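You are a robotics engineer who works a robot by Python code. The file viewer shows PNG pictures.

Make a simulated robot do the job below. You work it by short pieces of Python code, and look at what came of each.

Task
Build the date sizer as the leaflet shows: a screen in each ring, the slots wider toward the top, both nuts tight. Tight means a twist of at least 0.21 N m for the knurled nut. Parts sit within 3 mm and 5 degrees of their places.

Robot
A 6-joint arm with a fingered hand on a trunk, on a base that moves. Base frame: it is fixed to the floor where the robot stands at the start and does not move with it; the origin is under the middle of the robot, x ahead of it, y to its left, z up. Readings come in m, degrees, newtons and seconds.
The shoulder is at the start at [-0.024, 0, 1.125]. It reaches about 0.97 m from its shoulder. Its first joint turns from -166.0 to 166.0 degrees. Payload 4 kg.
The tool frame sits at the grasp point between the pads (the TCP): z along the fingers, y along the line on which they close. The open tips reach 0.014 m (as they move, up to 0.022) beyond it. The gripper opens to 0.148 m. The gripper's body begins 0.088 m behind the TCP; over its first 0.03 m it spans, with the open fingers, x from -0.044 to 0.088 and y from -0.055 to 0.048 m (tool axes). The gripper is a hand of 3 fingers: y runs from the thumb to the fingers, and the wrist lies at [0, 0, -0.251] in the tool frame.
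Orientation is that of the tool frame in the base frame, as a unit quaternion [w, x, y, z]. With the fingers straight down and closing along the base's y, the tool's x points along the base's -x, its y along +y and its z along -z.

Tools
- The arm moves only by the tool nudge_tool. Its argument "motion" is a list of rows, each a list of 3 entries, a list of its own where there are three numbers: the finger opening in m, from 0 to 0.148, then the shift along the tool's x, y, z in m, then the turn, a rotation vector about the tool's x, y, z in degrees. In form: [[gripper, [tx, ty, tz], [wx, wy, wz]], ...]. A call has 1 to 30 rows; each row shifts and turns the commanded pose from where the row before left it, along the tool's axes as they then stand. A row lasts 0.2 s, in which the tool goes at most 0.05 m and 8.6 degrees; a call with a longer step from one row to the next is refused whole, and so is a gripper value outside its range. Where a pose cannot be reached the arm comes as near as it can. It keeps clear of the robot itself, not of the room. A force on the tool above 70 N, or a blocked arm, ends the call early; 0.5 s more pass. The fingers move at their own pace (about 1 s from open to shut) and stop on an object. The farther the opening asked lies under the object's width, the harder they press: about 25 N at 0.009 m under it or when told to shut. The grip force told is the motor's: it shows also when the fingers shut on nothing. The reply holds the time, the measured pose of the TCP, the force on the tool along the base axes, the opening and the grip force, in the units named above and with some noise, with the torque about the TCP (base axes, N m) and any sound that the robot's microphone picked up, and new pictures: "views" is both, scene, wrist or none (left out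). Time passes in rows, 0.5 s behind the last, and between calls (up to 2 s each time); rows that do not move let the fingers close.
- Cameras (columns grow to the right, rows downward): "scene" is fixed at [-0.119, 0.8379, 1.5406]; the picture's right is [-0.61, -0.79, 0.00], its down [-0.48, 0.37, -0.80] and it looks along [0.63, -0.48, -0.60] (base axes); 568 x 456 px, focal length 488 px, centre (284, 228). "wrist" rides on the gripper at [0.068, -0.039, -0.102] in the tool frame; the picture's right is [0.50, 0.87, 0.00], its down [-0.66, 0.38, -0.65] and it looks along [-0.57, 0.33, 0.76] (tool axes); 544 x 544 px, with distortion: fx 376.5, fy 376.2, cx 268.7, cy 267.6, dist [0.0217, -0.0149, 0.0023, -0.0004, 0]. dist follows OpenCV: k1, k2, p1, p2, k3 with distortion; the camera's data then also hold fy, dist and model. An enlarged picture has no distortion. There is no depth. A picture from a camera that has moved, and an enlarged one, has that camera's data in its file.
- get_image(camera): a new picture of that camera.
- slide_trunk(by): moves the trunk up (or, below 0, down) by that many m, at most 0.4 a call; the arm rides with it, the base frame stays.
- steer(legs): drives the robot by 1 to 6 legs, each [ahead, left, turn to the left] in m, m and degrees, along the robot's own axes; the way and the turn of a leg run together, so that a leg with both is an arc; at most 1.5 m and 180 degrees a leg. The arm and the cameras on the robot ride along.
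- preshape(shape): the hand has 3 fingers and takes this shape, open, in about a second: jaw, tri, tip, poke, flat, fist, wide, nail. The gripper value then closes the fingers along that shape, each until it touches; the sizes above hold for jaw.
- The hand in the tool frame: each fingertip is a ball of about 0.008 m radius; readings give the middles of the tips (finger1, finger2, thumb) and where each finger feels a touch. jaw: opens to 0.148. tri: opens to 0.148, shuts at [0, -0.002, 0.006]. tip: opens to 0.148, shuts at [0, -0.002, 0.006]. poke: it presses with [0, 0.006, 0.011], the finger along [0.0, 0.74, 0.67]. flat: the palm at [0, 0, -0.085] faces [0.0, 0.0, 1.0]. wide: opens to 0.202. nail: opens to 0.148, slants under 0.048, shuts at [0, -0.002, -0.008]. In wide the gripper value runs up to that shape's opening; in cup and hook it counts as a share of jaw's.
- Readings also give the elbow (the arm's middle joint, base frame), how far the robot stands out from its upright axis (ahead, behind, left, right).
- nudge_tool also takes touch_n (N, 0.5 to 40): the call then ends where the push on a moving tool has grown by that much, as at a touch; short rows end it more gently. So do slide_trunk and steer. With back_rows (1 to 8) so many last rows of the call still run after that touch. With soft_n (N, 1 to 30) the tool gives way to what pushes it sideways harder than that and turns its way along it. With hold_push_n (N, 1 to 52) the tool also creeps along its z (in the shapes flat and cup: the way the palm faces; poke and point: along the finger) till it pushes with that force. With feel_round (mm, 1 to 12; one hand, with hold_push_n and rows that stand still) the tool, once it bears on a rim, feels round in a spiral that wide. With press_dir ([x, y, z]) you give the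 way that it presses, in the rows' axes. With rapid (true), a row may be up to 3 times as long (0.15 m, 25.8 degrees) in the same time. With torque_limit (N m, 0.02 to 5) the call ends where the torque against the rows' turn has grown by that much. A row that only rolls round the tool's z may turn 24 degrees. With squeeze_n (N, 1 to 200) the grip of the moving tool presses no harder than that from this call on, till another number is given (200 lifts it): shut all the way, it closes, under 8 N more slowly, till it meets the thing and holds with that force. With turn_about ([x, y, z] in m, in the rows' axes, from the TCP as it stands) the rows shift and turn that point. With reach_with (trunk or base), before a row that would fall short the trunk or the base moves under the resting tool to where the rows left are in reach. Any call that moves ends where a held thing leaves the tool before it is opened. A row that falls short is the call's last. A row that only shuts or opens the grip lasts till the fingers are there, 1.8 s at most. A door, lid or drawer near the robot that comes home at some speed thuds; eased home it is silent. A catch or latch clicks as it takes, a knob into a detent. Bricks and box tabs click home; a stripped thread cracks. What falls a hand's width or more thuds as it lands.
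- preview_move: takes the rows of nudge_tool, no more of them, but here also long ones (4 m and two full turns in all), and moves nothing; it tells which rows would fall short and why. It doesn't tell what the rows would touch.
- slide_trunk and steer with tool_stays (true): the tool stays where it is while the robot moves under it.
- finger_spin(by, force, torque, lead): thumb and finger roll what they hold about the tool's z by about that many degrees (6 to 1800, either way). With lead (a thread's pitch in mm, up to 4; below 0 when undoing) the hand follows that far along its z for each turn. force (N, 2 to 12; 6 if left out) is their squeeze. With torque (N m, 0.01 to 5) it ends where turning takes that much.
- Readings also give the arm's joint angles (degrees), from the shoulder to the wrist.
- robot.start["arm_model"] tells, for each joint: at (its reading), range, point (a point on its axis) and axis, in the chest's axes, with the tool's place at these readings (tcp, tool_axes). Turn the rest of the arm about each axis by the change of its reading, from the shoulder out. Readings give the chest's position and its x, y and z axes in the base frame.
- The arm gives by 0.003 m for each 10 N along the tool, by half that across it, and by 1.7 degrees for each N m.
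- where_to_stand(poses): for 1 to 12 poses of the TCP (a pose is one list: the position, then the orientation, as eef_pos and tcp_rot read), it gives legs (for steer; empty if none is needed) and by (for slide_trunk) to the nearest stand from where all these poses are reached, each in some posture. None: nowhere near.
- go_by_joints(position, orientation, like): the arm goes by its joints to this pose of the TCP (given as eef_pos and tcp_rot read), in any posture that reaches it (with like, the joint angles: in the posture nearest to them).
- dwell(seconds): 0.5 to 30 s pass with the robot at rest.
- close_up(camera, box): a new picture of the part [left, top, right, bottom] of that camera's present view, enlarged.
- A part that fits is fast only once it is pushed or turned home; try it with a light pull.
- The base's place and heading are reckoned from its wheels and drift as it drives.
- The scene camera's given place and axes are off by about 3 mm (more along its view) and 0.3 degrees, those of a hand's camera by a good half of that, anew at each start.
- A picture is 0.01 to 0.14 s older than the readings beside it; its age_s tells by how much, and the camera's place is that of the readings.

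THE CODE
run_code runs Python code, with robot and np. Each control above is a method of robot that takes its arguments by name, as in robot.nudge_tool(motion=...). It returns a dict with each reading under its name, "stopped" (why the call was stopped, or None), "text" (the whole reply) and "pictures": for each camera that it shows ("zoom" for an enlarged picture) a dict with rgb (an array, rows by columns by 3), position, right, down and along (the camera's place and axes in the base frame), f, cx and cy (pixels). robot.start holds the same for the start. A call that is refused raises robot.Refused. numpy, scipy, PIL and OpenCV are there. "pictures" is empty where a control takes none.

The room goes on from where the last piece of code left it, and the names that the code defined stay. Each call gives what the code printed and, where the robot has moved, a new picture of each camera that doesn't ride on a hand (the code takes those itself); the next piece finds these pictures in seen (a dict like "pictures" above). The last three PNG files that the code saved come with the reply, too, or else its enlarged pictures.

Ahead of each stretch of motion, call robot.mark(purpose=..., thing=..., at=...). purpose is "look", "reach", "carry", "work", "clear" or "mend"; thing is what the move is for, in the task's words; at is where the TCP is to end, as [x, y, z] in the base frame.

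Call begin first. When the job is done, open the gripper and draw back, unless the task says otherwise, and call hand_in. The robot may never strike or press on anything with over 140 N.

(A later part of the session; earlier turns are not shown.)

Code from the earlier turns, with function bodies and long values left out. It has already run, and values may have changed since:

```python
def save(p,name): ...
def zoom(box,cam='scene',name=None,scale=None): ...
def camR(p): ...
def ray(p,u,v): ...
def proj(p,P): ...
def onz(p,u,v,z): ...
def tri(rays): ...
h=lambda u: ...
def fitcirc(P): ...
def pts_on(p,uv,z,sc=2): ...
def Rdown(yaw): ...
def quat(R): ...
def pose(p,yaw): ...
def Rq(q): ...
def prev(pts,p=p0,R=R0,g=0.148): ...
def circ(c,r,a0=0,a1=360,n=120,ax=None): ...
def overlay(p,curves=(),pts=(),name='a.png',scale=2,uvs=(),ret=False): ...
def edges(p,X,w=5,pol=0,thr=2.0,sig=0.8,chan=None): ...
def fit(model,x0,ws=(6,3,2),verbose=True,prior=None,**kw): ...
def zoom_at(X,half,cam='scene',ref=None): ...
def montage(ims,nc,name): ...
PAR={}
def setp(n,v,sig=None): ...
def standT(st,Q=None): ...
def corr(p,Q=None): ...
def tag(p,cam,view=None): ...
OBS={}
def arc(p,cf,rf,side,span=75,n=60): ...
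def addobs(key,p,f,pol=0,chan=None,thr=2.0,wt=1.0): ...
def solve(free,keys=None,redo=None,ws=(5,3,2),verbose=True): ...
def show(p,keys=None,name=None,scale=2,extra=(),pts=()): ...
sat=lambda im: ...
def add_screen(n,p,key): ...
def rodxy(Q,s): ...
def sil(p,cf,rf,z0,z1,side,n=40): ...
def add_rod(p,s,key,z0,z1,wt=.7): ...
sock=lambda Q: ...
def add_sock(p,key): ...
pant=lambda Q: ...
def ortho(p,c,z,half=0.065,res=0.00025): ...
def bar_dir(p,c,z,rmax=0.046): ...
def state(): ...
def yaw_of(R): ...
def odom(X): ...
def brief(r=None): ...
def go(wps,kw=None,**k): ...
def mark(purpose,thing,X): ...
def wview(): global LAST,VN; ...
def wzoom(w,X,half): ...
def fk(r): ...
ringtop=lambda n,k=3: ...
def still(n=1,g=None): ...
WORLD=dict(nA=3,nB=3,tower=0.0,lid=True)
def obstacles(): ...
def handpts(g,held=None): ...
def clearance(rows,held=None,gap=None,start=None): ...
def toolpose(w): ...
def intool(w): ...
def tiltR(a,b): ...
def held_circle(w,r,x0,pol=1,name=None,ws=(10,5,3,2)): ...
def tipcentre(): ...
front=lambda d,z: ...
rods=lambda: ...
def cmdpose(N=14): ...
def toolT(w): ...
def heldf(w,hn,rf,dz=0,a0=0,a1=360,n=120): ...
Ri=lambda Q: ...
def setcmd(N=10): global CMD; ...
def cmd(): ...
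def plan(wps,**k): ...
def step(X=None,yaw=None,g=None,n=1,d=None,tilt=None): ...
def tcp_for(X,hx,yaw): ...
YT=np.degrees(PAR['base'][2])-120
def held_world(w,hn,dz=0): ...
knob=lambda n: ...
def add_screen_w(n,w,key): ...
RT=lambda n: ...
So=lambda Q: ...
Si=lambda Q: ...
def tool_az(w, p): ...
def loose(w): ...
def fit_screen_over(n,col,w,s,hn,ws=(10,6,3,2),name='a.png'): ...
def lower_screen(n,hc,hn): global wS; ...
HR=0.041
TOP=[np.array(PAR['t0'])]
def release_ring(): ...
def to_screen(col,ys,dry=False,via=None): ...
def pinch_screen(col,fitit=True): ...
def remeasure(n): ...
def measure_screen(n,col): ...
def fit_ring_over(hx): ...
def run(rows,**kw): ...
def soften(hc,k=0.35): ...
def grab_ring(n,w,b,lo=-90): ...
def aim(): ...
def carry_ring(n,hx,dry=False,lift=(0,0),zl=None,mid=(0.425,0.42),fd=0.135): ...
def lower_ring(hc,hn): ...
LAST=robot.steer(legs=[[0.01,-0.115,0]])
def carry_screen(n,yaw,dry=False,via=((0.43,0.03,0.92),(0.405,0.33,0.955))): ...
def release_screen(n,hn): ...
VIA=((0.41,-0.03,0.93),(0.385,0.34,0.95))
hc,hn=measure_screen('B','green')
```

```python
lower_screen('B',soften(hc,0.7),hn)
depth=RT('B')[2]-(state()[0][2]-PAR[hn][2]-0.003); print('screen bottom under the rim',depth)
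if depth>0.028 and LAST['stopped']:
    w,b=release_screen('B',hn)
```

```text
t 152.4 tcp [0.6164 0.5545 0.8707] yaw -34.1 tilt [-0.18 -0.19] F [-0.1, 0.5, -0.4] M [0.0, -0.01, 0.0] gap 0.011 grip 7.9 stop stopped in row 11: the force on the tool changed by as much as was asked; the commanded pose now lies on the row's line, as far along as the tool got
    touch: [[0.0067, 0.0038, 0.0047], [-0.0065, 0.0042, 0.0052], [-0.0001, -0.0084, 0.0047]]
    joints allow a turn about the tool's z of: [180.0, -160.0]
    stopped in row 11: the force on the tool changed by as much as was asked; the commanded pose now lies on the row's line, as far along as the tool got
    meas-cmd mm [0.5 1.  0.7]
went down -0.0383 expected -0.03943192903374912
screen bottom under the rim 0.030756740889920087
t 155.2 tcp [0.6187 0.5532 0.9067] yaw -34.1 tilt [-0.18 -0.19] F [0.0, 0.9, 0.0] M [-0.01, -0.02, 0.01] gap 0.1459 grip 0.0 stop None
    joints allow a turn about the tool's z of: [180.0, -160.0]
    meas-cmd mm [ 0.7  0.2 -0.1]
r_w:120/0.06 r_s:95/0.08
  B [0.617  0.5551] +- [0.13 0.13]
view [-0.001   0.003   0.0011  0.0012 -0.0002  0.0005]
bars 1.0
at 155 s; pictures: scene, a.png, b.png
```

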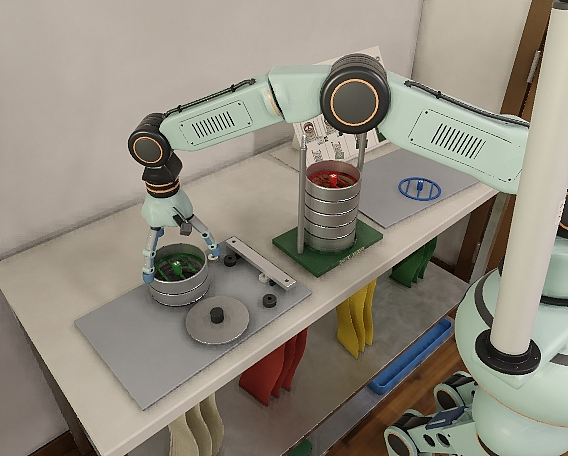

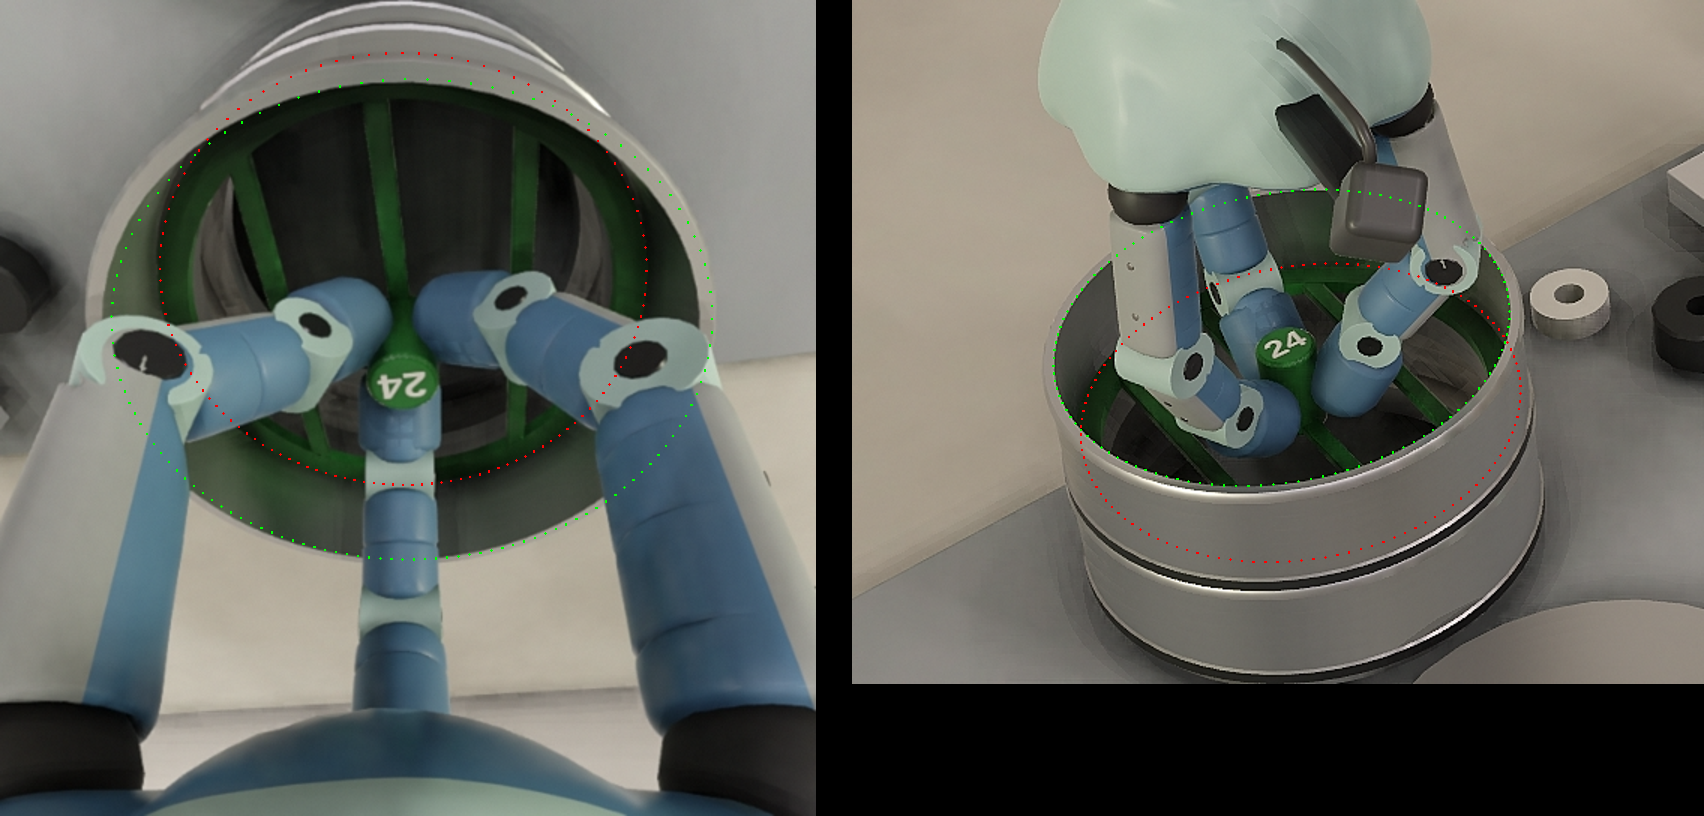

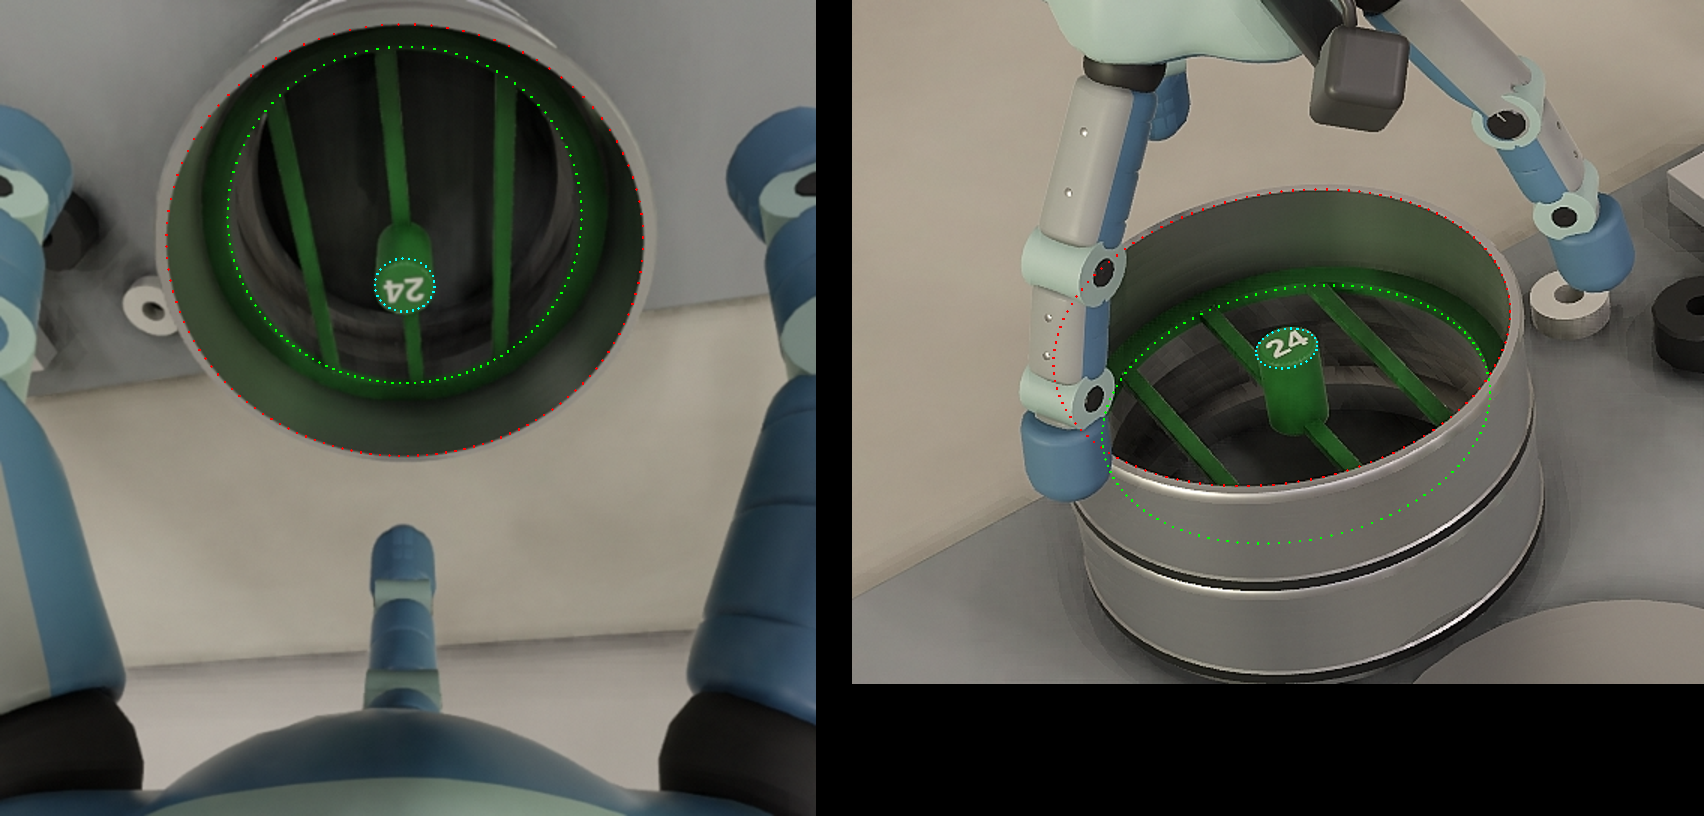

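```python
hx=grab_ring('B',w,b)
TB=np.array([0.0002,0.001,0])
def carry_ring(n,hx,dry=False,lift=(0,0),zl=None,mid=(0.42,0.37),fd=0.135):
    top=aim(); T=tcp_for(top+[0,0,HR+0.007],hx,YT)-TB; p,R=cmd(); y0=yaw_of(R)
    zf=T[2]+0.016; zl=zl or p[2]+0.05; zm=zf-0.015
    pre=step(d=[0,0,.003])+step(d=[0,0,.008]); st=(p+[0,0,.011],R)
    WORLD['n'+n]-=1
    f=front(fd,zf)+(T-np.r_[PAR['base'][:2],0])*[1,1,0]
    rows=pre+plan([((p[0]+lift[0],p[1]+lift[1],zl),y0),((*mid,zm),None),(f,YT),(T+[0,0,.015],YT),(T,YT)],blend=[.03,.12,.075,.014],v=.043,acc=.02,vend=.008,start=st)+still(1)
    print(len(rows),clearance(rows[2:],held=(.0625,.037),gap=.12,start=st),robot.preview_move(motion=rows[:30])['text'][:200])
    if dry: WORLD['n'+n]+=1; return
    mark('carry','ring with its screen',T-[0,0,.014]); run(rows); print(LAST['fingertips'])
carry_ring('B',hx,dry=True)
```

```text
yaw -29.0
{'B': 0.002}
t 158.1 tcp [0.6174 0.5528 0.8724] yaw -28.9 tilt [-0.11  0.03] F [0.9, -0.7, 1.1] M [-0.01, 0.06, -0.04] gap 0.1202 grip 15.3 stop None
    mean force: [0.09, -0.31, -0.06]
    touch: [[0.055, 0.0303, 0.0058], [-0.0536, 0.0295, 0.0062], [0.0005, -0.0615, 0.0048]]
    joints allow a turn about the tool's z of: [180.0, -150.0]
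    meas-cmd mm [-0.6  0.6 -0.8]
[[0.0592, 0.0343, 0.0055], [-0.0571, 0.0329, 0.0069], [0.0002, -0.0684, 0.0069]] (array([ 0.0015, -0.0008]), np.float64(0.06758283677161707))
fit [-0.0005 -0.0004 -0.0064  0.0024  0.0016] n 200 inl 200 med 0.07
  tilt deg [0.1359 0.089 ]
21 {'rodL': 0.021, 'rodR': 0.02, 'B': 0.004, 'lid': 0.031, 'tower': 0.005} every row is in reach
fingertips at the last pose, as now bent (base frame): [[0.51, 0.248, 1.026], [0.612, 0.193, 1.026], [0.515, 0.131, 1.025]]
at 158 s; pictures: scene, a.png
```

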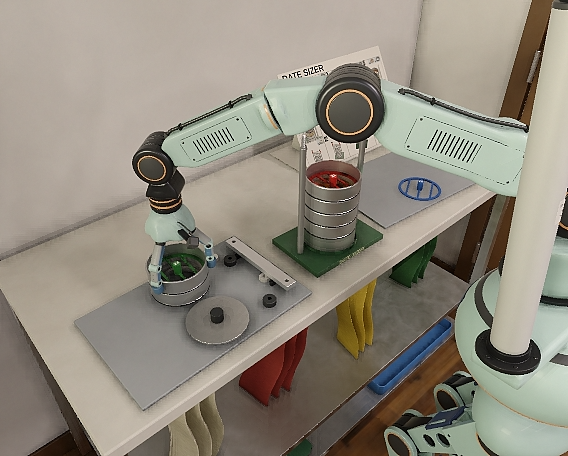

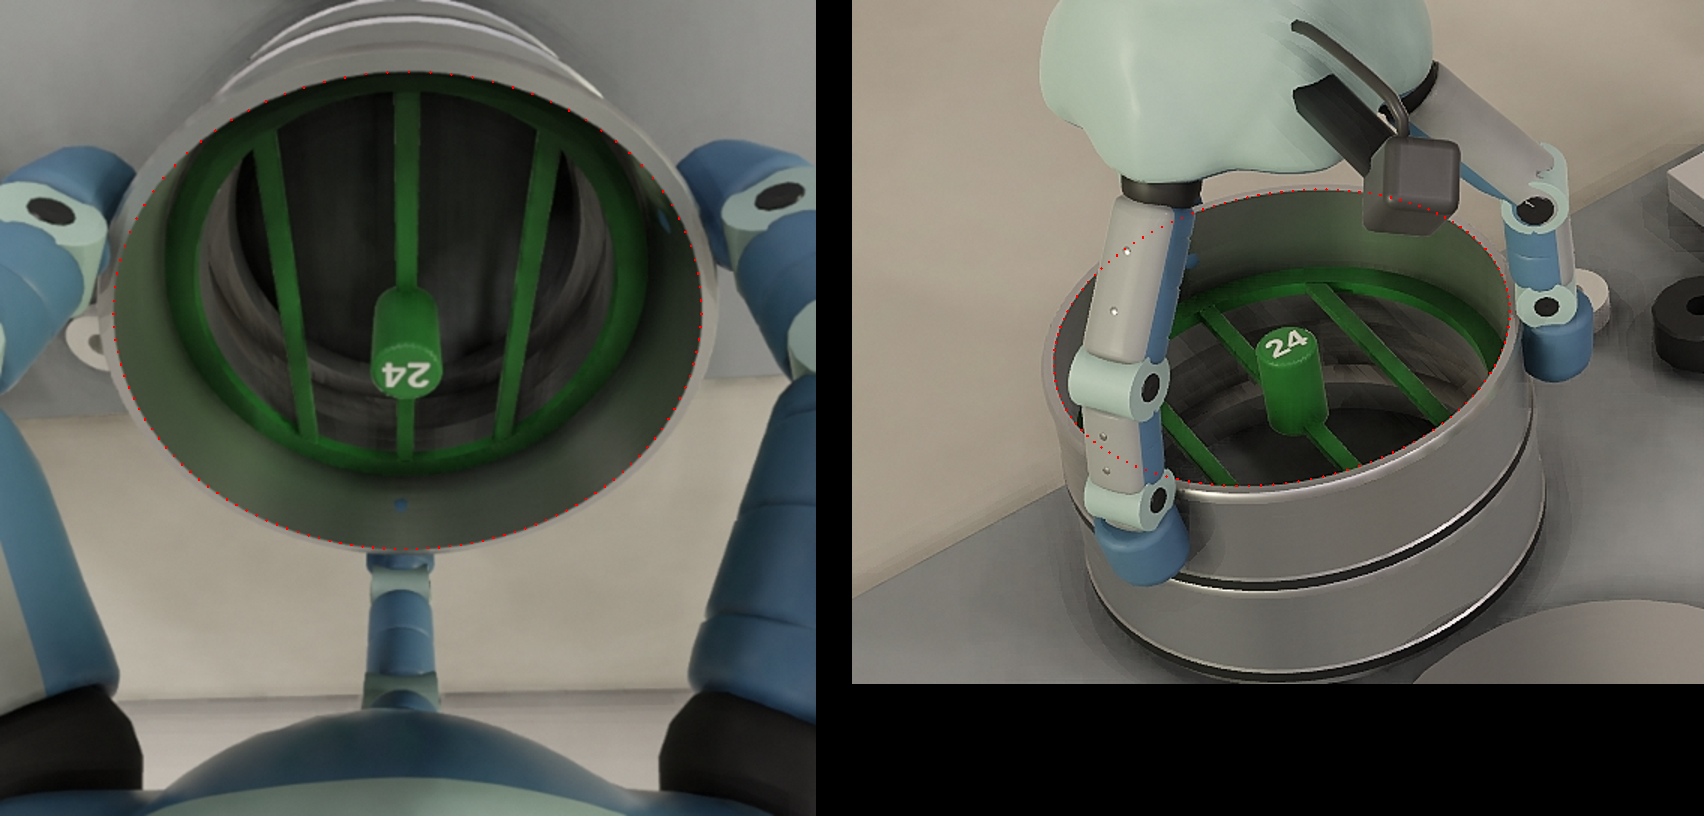

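```python
carry_ring('B',hx); hc,hn=fit_ring_over(hx)
```

```text
21 {'rodL': 0.021, 'rodR': 0.02, 'B': 0.004, 'lid': 0.031, 'tower': 0.005} every row is in reach
fingertips at the last pose, as now bent (base frame): [[0.51, 0.248, 1.026], [0.612, 0.193, 1.026], [0.515, 0.131, 1.025]]
t 162.5 tcp [0.5491 0.1927 1.0328] yaw -27.5 tilt [-0.11  0.03] F [-0.1, -0.3, -0.3] M [-0.02, -0.02, -0.02] gap 0.1192 grip 15.0 stop None
    touch: [[0.0547, 0.031, 0.006], [-0.0525, 0.0306, 0.0062], [0.0008, -0.0611, 0.0038]]
    joints allow a turn about the tool's z of: [210.0, -120.0]
    meas-cmd mm [0.5 0.6 1.2]
[[0.0596, 0.0331, 0.0068], [-0.0568, 0.0325, 0.0057], [0.0002, -0.0684, 0.0069]]
h54w:198/0.06 h54s:129/0.11
  h54 [-0.0002 -0.0002 -0.0063  0.001   0.0003] +- [0.04 0.05 0.07 1.53 1.57]
view [ 0.0002  0.0009  0.0001  0.0014 -0.0009  0.0001] ring bottom [0.5493 0.1928 0.9979] tilt [0.0035 0.0625] offset mm [1.061  0.0837 7.9856]
at 162 s; pictures: scene, a.png
```

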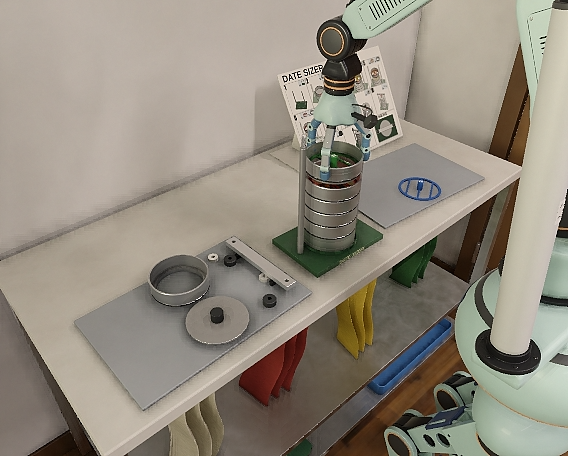

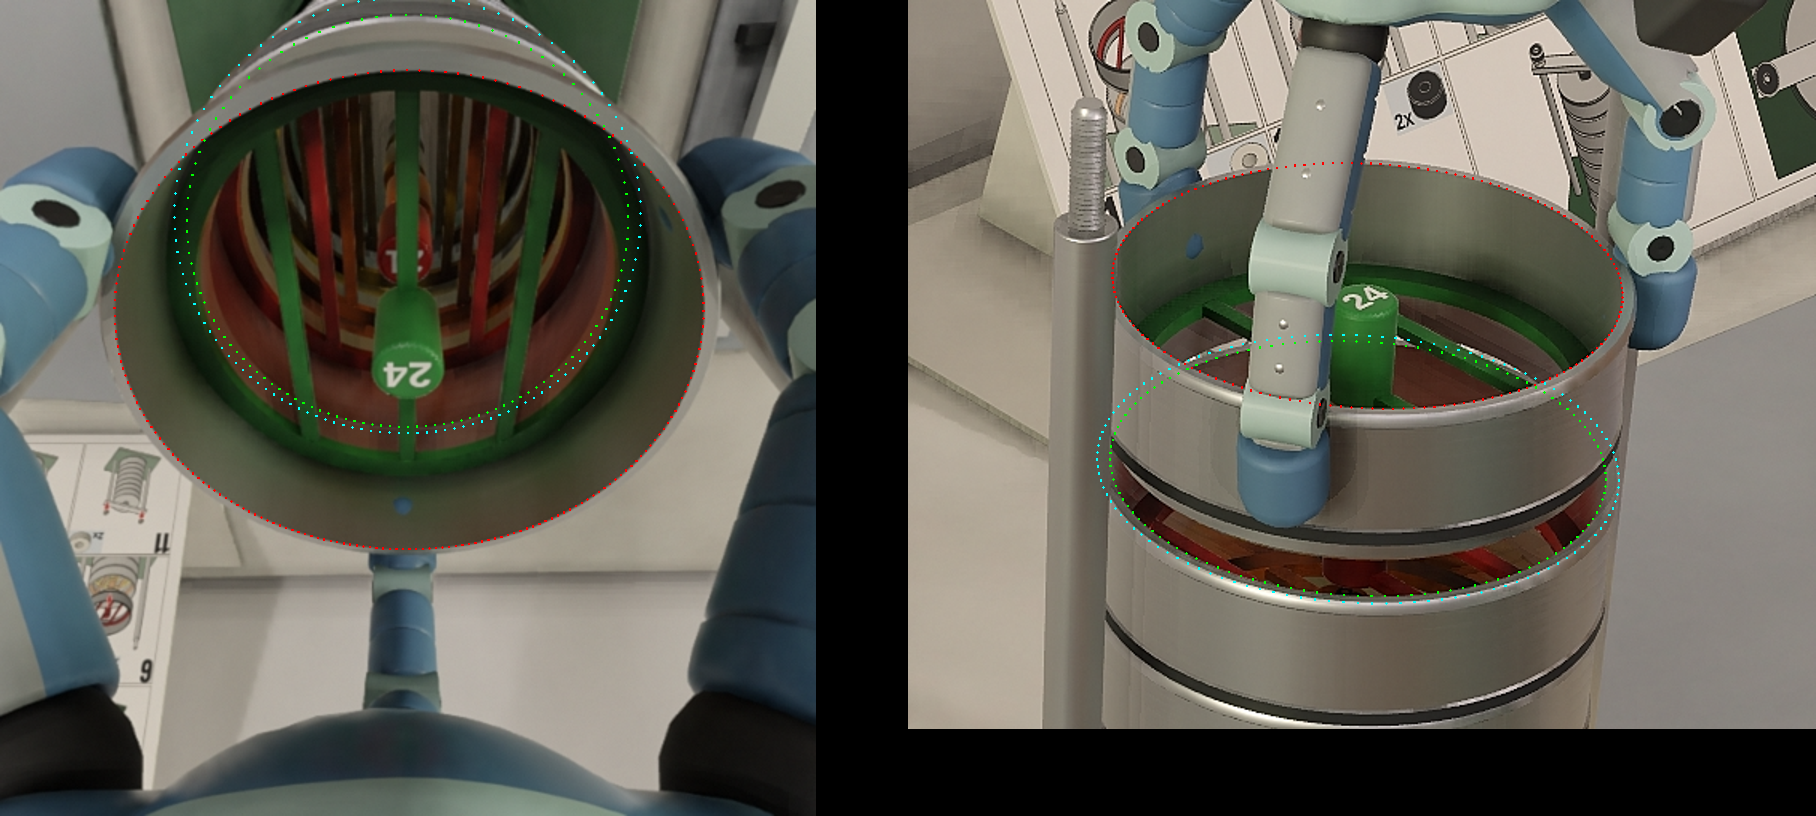

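```python
hx=lower_ring(soften(hc,0.75),hn)
rise=state()[0][2]-hx[2]-TOP[-1][2]; print('rise',rise)
if abs(rise-0.034)<0.0025 and LAST['stopped']:
    release_ring()
    to_screen('blue',45,dry=True,via=(0.445,0.0,0.98))
```

```text
t 164.3 tcp [0.5496 0.192  1.0179] yaw -27.5 tilt [-0.11  0.03] F [-0.3, 0.1, -1.4] M [0.01, 0.0, -0.02] gap 0.119 grip 14.5 stop stopped in row 7: the force on the tool changed by as much as was asked; the commanded pose now lies on the row's line, as far along as the tool got
    touch: [[0.0544, 0.0304, 0.0062], [-0.0535, 0.0308, 0.0062], [0.0008, -0.061, 0.004]]
    joints allow a turn about the tool's z of: [210.0, -120.0]
    stopped in row 7: the force on the tool changed by as much as was asked; the commanded pose now lies on the row's line, as far along as the tool got
    meas-cmd mm [ 0.2 -1.   0.1]
went down -0.014899999999999913 expected -0.01598555162943093
fit [-0.0002 -0.0002 -0.0065  0.0024 -0.0006] n 198 inl 197 med 0.07
  tilt deg [ 0.136  -0.0369]
rim [0.549  0.1935 1.0244] step [0.0007 0.0008 0.0345]
rise 0.03449277211381285
t 165.5 tcp [0.5497 0.1921 1.0181] yaw -27.5 tilt [-0.11  0.03] F [0.9, 0.0, 0.7] M [0.01, 0.01, -0.01] gap 0.1421 grip 0.1 stop None
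    mean force: [-0.12, -0.07, -0.28]
    joints allow a turn about the tool's z of: [210.0, -120.0]
    meas-cmd mm [ 0.3 -0.9  0.3]
t5w:200/0.07 t5s:171/0.07
  t5 [ 0.5495  0.1943  1.0243  0.0002 -0.0002] +- [0.47 0.47 0.37 1.43 1.43]
view [ 0.0005  0.0006 -0.0003  0.0008  0.0001  0.0003] step mm [ 1.2495  1.552  34.3465] tilt [ 0.0091 -0.0131] bars 2.5
19 {'rodL': 0.026, 'rodR': 0.026, 'tower': 0.004} every row is in reach
fingertips at the last pose, as now bent (base frame): [[0.484, -0.183, 0.826], [0.579, -0.087, 0.826], [0.615, -0.219, 0.826]]
at 166 s; pictures: scene, a.png
```

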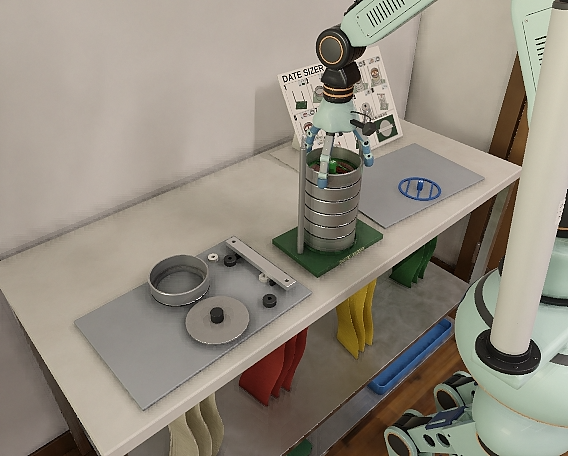

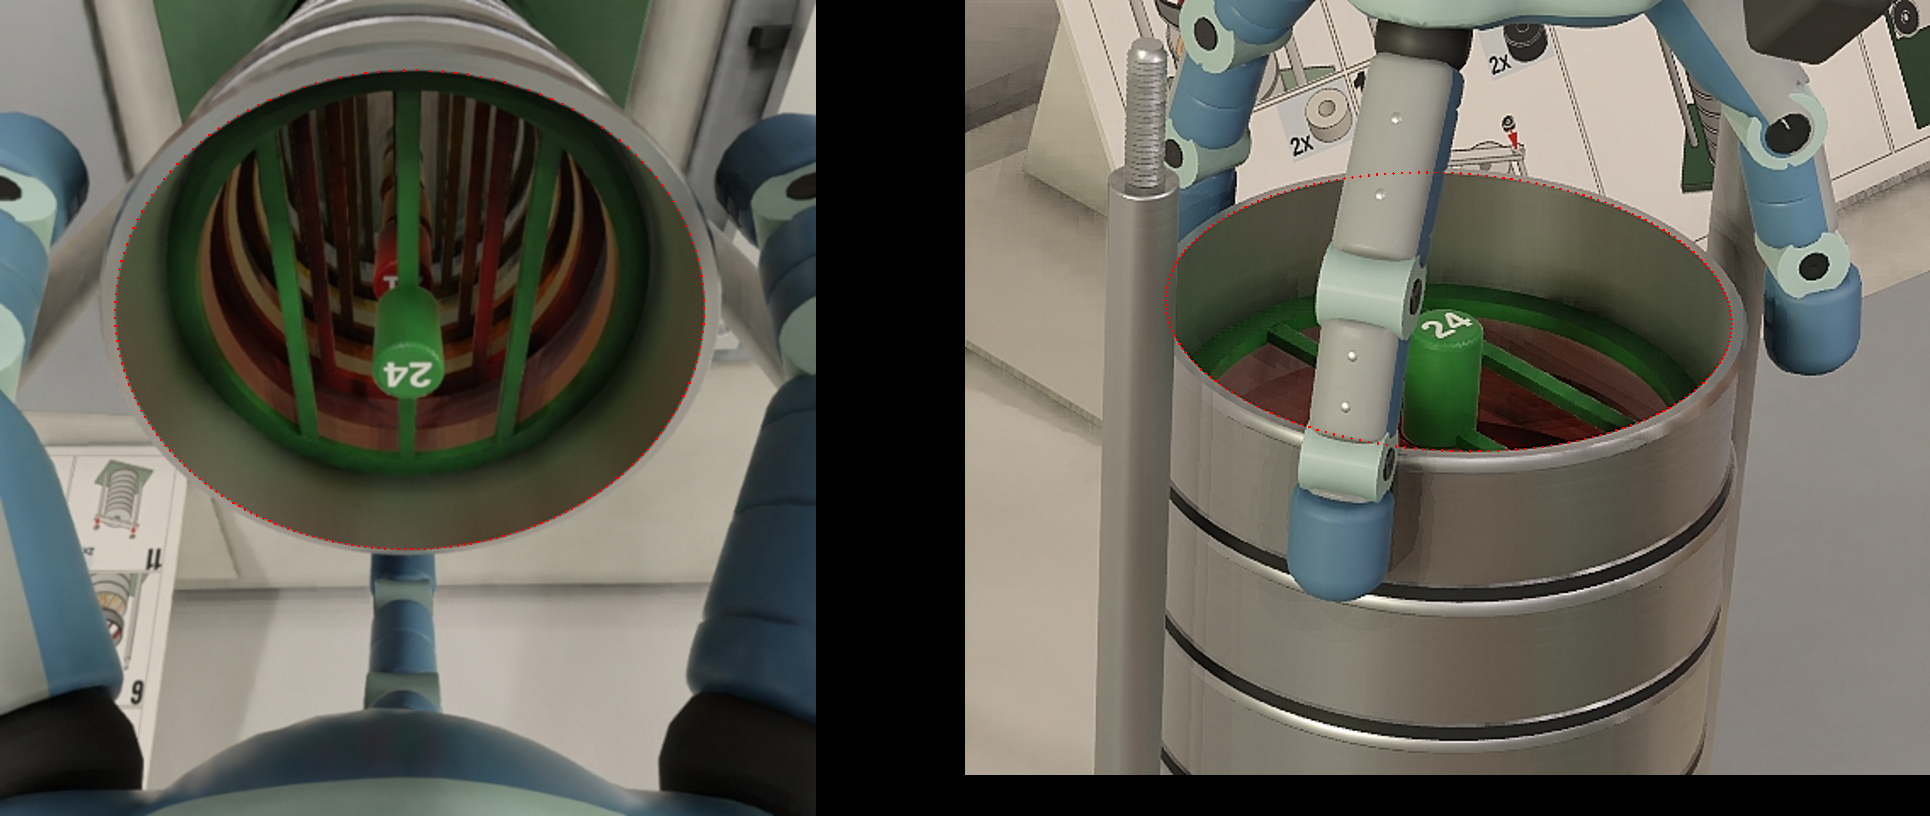

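```python
to_screen('blue',45,via=(0.445,0.0,0.98))
pinch_screen('blue')
remeasure('B'); VIA=((0.405,0.02,0.92),(0.385,0.34,0.92)); BIAS=np.array([-0.0007,0.0023,0]); carry_screen('B',-55,dry=True,via=VIA)
```

```text
19 {'rodL': 0.026, 'rodR': 0.026, 'tower': 0.004} every row is in reach
fingertips at the last pose, as now bent (base frame): [[0.484, -0.183, 0.826], [0.579, -0.087, 0.826], [0.615, -0.219, 0.826]]
t 169.7 tcp [ 0.5636 -0.1609  0.8331] yaw 45.1 tilt [-0.17 -0.19] F [0.1, -0.1, -0.4] M [0.01, 0.02, 0.05] gap 0.0347 grip 0.0 stop None
    joints allow a turn about the tool's z of: [340.0, 0.0]
    meas-cmd mm [0.5 0.1 0.9]
qit:53/0.11 qot:92/0.11
view [ 0.0002  0.0007 -0.001  -0.001   0.0006 -0.    ]
corr [ 0.0016  0.0013 -0.0056]
t 171.5 tcp [ 0.5649 -0.1603  0.8283] yaw 45.1 tilt [-0.17 -0.19] F [-0.2, 0.0, -0.3] M [-0.03, -0.03, 0.04] gap 0.0118 grip 9.9 stop None
    mean force: [0.02, 0.21, -0.07]
    touch: [[0.0063, 0.0039, 0.0064], [-0.0081, 0.0049, 0.0062], [0.0, -0.0071, 0.0048]]
    joints allow a turn about the tool's z of: [340.0, 0.0]
    meas-cmd mm [ 0.2 -0.6  1.7]
[[0.0103, 0.0065, 0.0064], [-0.0137, 0.007, 0.0055], [-0.0004, -0.0139, 0.0052]]
rm:120/0.07
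  B [0.6173 0.5546] +- [0.12 0.11]
moved mm [ 0.2471 -0.5046]
24 {'B': 0.009, 'lidknob': 0.044, 'lid': 0.037, 'tower': 0.034} every row is in reach
fingertips at the last pose, as now bent (base frame): [[0.613, 0.563, 0.871], [0.628, 0.544, 0.871], [0.604, 0.543, 0.872]]
at 172 s; pictures: scene, a.png
```

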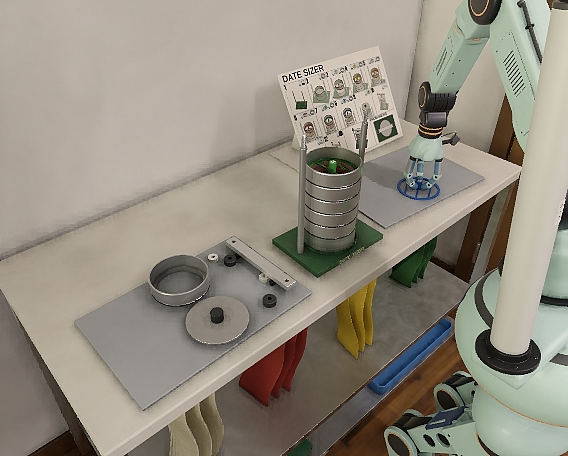

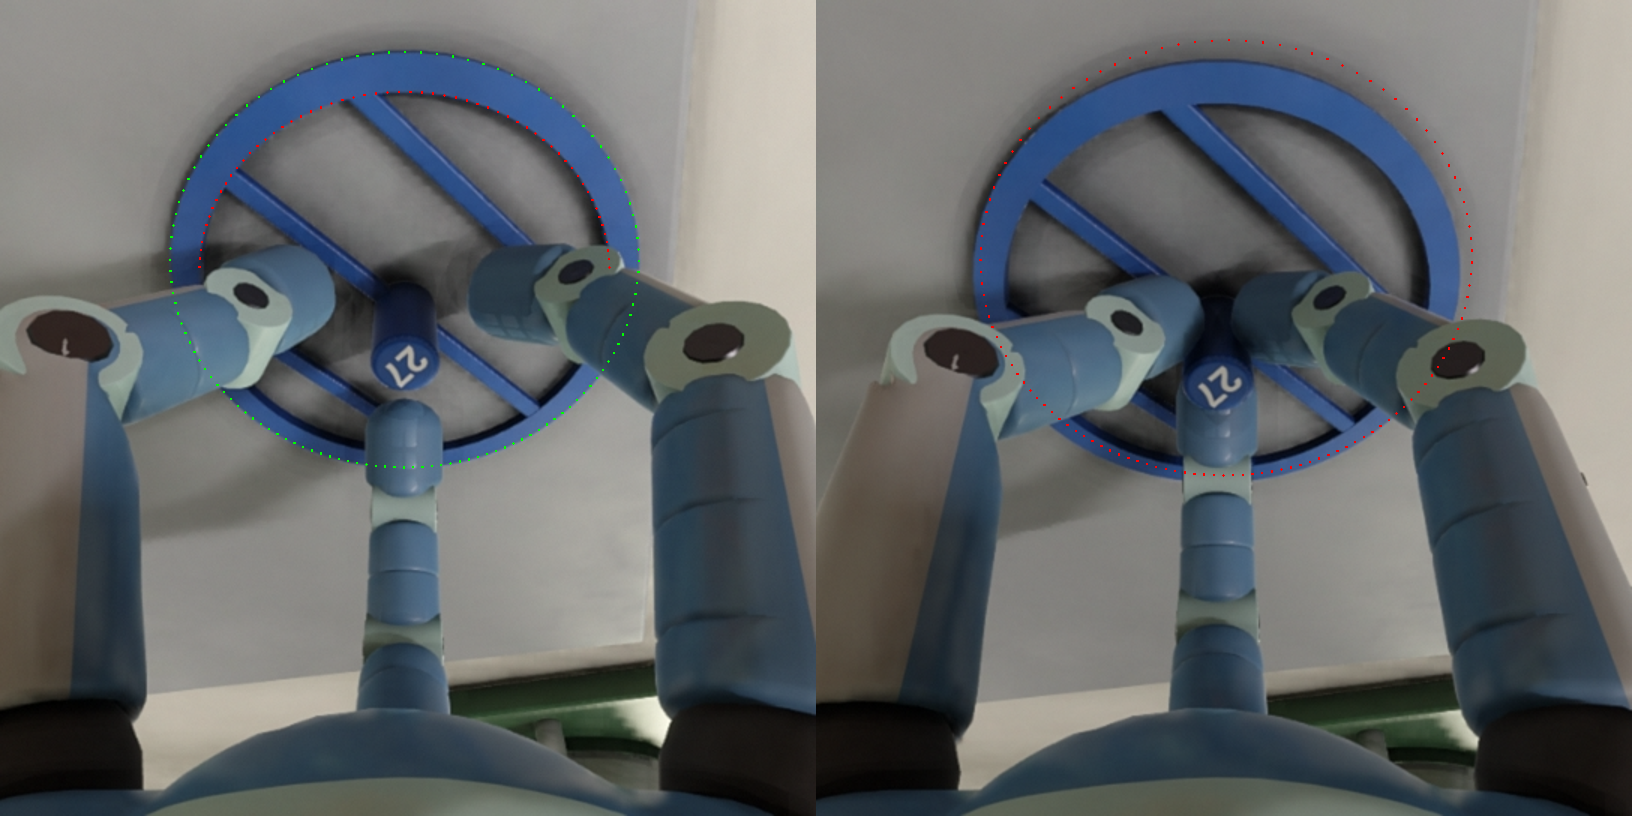

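```python
carry_screen('B',-55,via=VIA)
hc,hn=measure_screen('B','blue')
```

```text
24 {'B': 0.009, 'lidknob': 0.044, 'lid': 0.037, 'tower': 0.034} every row is in reach
fingertips at the last pose, as now bent (base frame): [[0.613, 0.563, 0.871], [0.628, 0.544, 0.871], [0.604, 0.543, 0.872]]
t 176.5 tcp [0.6154 0.5532 0.8777] yaw -55.0 tilt [ 0.05 -0.15] F [1.0, -1.6, -0.6] M [0.0, 0.03, -0.04] gap 0.0124 grip 10.1 stop None
    touch: [[0.0063, 0.0034, 0.0056], [-0.0082, 0.0049, 0.0055], [0.0009, -0.0075, 0.0048]]
    joints allow a turn about the tool's z of: [160.0, -180.0]
    meas-cmd mm [-1.7  0.2  0.9]
[[0.0118, 0.0062, 0.0043], [-0.012, 0.0073, 0.0053], [-0.0004, -0.0139, 0.0052]]
h59wi:61/0.13 h59wo:45/0.07 h59si:65/0.08 h59so:44/0.12 h59wn:50/0.37 h59wr:58/0.10
  h59 [-0.0028 -0.0005  0.0184  0.0144  0.0161] +- [0.07 0.07 0.22 3.17 3.01]
view [-0.0008  0.0032  0.0014  0.002   0.0004  0.0004] screen bottom [0.6175 0.5536 0.8565] tilt [0.3947 1.1011] offset mm [ 0.2395 -0.9848 10.7474]
bars 24.0
at 176 s; pictures: scene, a.png
```

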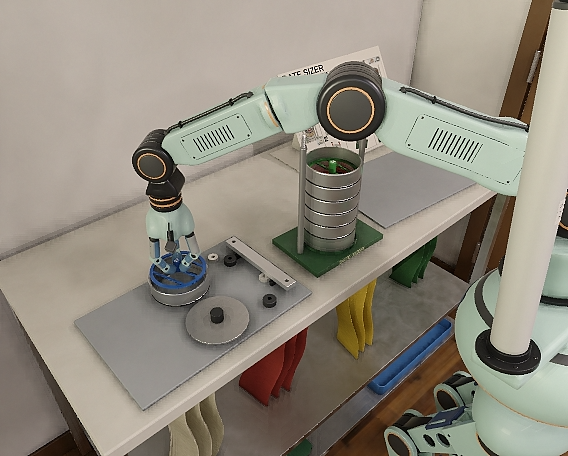

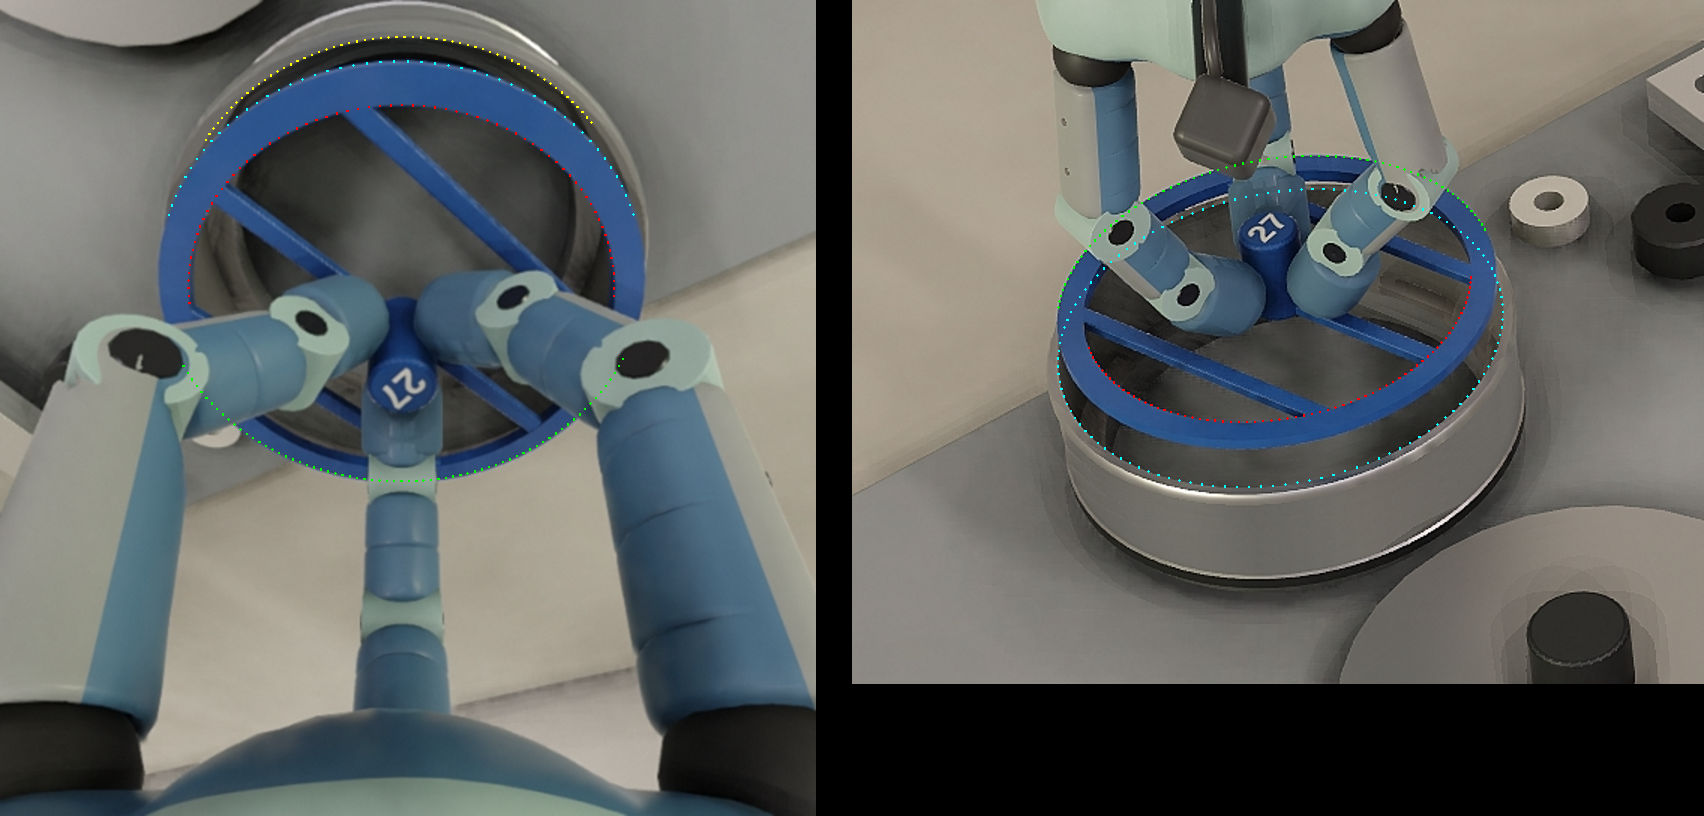

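```python
lower_screen('B',soften(hc,0.7),hn)
depth=RT('B')[2]-(state()[0][2]-PAR[hn][2]-0.003); print('screen bottom under the rim',depth)
def release_screen2(n,yaw):
    a=RT(n); p,R=cmd(); y0=yaw_of(R); T=np.array([a[0],a[1],a[2]+.027])-BIAS
    mark('reach','ring with its screen',(a[0],a[1],a[2]-.006))
    rows=still(1,0.035); globals()['GRIP']=0.035
    rows+=plan([(p+[0,0,.012],y0+4,0.055),(T,yaw,0.10)],v=.02,acc=.02,blend=.005)+still(1,0.146)
    run(rows)
    w=wview(); s=tag(zoom_at(a,44),'scene'); k=WORLD['n'+n]; loose(w)
    ks=['r_w','r_s']; addobs('r_w',w,arc(w,ringtop(n,k),Ri,'all'),1); addobs('r_s',s,arc(s,ringtop(n,k),Ri,'all'),1)
    solve([w['view'],n],keys=ks,ws=(12,6,3,2)); print('view',PAR[w['view']])
    b,im=bar_dir(corr(w),PAR[n],a[2]-0.028,0.04); print('bars',b)
    ex=[circ(RT(n)-[0,0,.028],.0514),circ(RT(n)-[0,0,.0062],.008,n=30)]
    montage([show(w,ks,scale=1.5,extra=ex),show(s,ks,scale=1.5,extra=ex)],2,'b.png')
    for q in ks: del OBS[q]
    return w,b
if depth>0.028 and LAST['stopped']:
    w,b=release_screen2('B',-24)
```

```text
t 179.3 tcp [0.6152 0.5538 0.8374] yaw -54.8 tilt [0. 0.] F [-0.5, 0.0, 0.1] M [0.0, 0.01, 0.0] gap 0.0125 grip 10.9 stop stopped in row 11: the force on the tool changed by as much as was asked; the commanded pose now lies on the row's line, as far along as the tool got
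    touch: [[0.0056, 0.0045, 0.0055], [-0.008, 0.0049, 0.0046], [0.0006, -0.0085, 0.0055]]
    joints allow a turn about the tool's z of: [160.0, -180.0]
    stopped in row 11: the force on the tool changed by as much as was asked; the commanded pose now lies on the row's line, as far along as the tool got
    meas-cmd mm [-0.1  0.7  1.4]
went down -0.0403 expected -0.04174744704173258
screen bottom under the rim 0.029777764158841924
t 182.6 tcp [0.6168 0.5521 0.8727] yaw -24.1 tilt [-0.09  0.14] F [-0.6, 0.2, -0.1] M [0.03, 0.02, 0.03] gap 0.1467 grip 0.1 stop None
    joints allow a turn about the tool's z of: [190.0, -150.0]
    meas-cmd mm [-1.2 -0.2 -0.1]
r_w:120/0.07 r_s:99/0.08
  B [0.6173 0.5546] +- [0.14 0.12]
view [-0.0011  0.0032  0.0013  0.0016  0.0001  0.0006]
bars 23.5
at 183 s; pictures: scene, a.png, b.png
```

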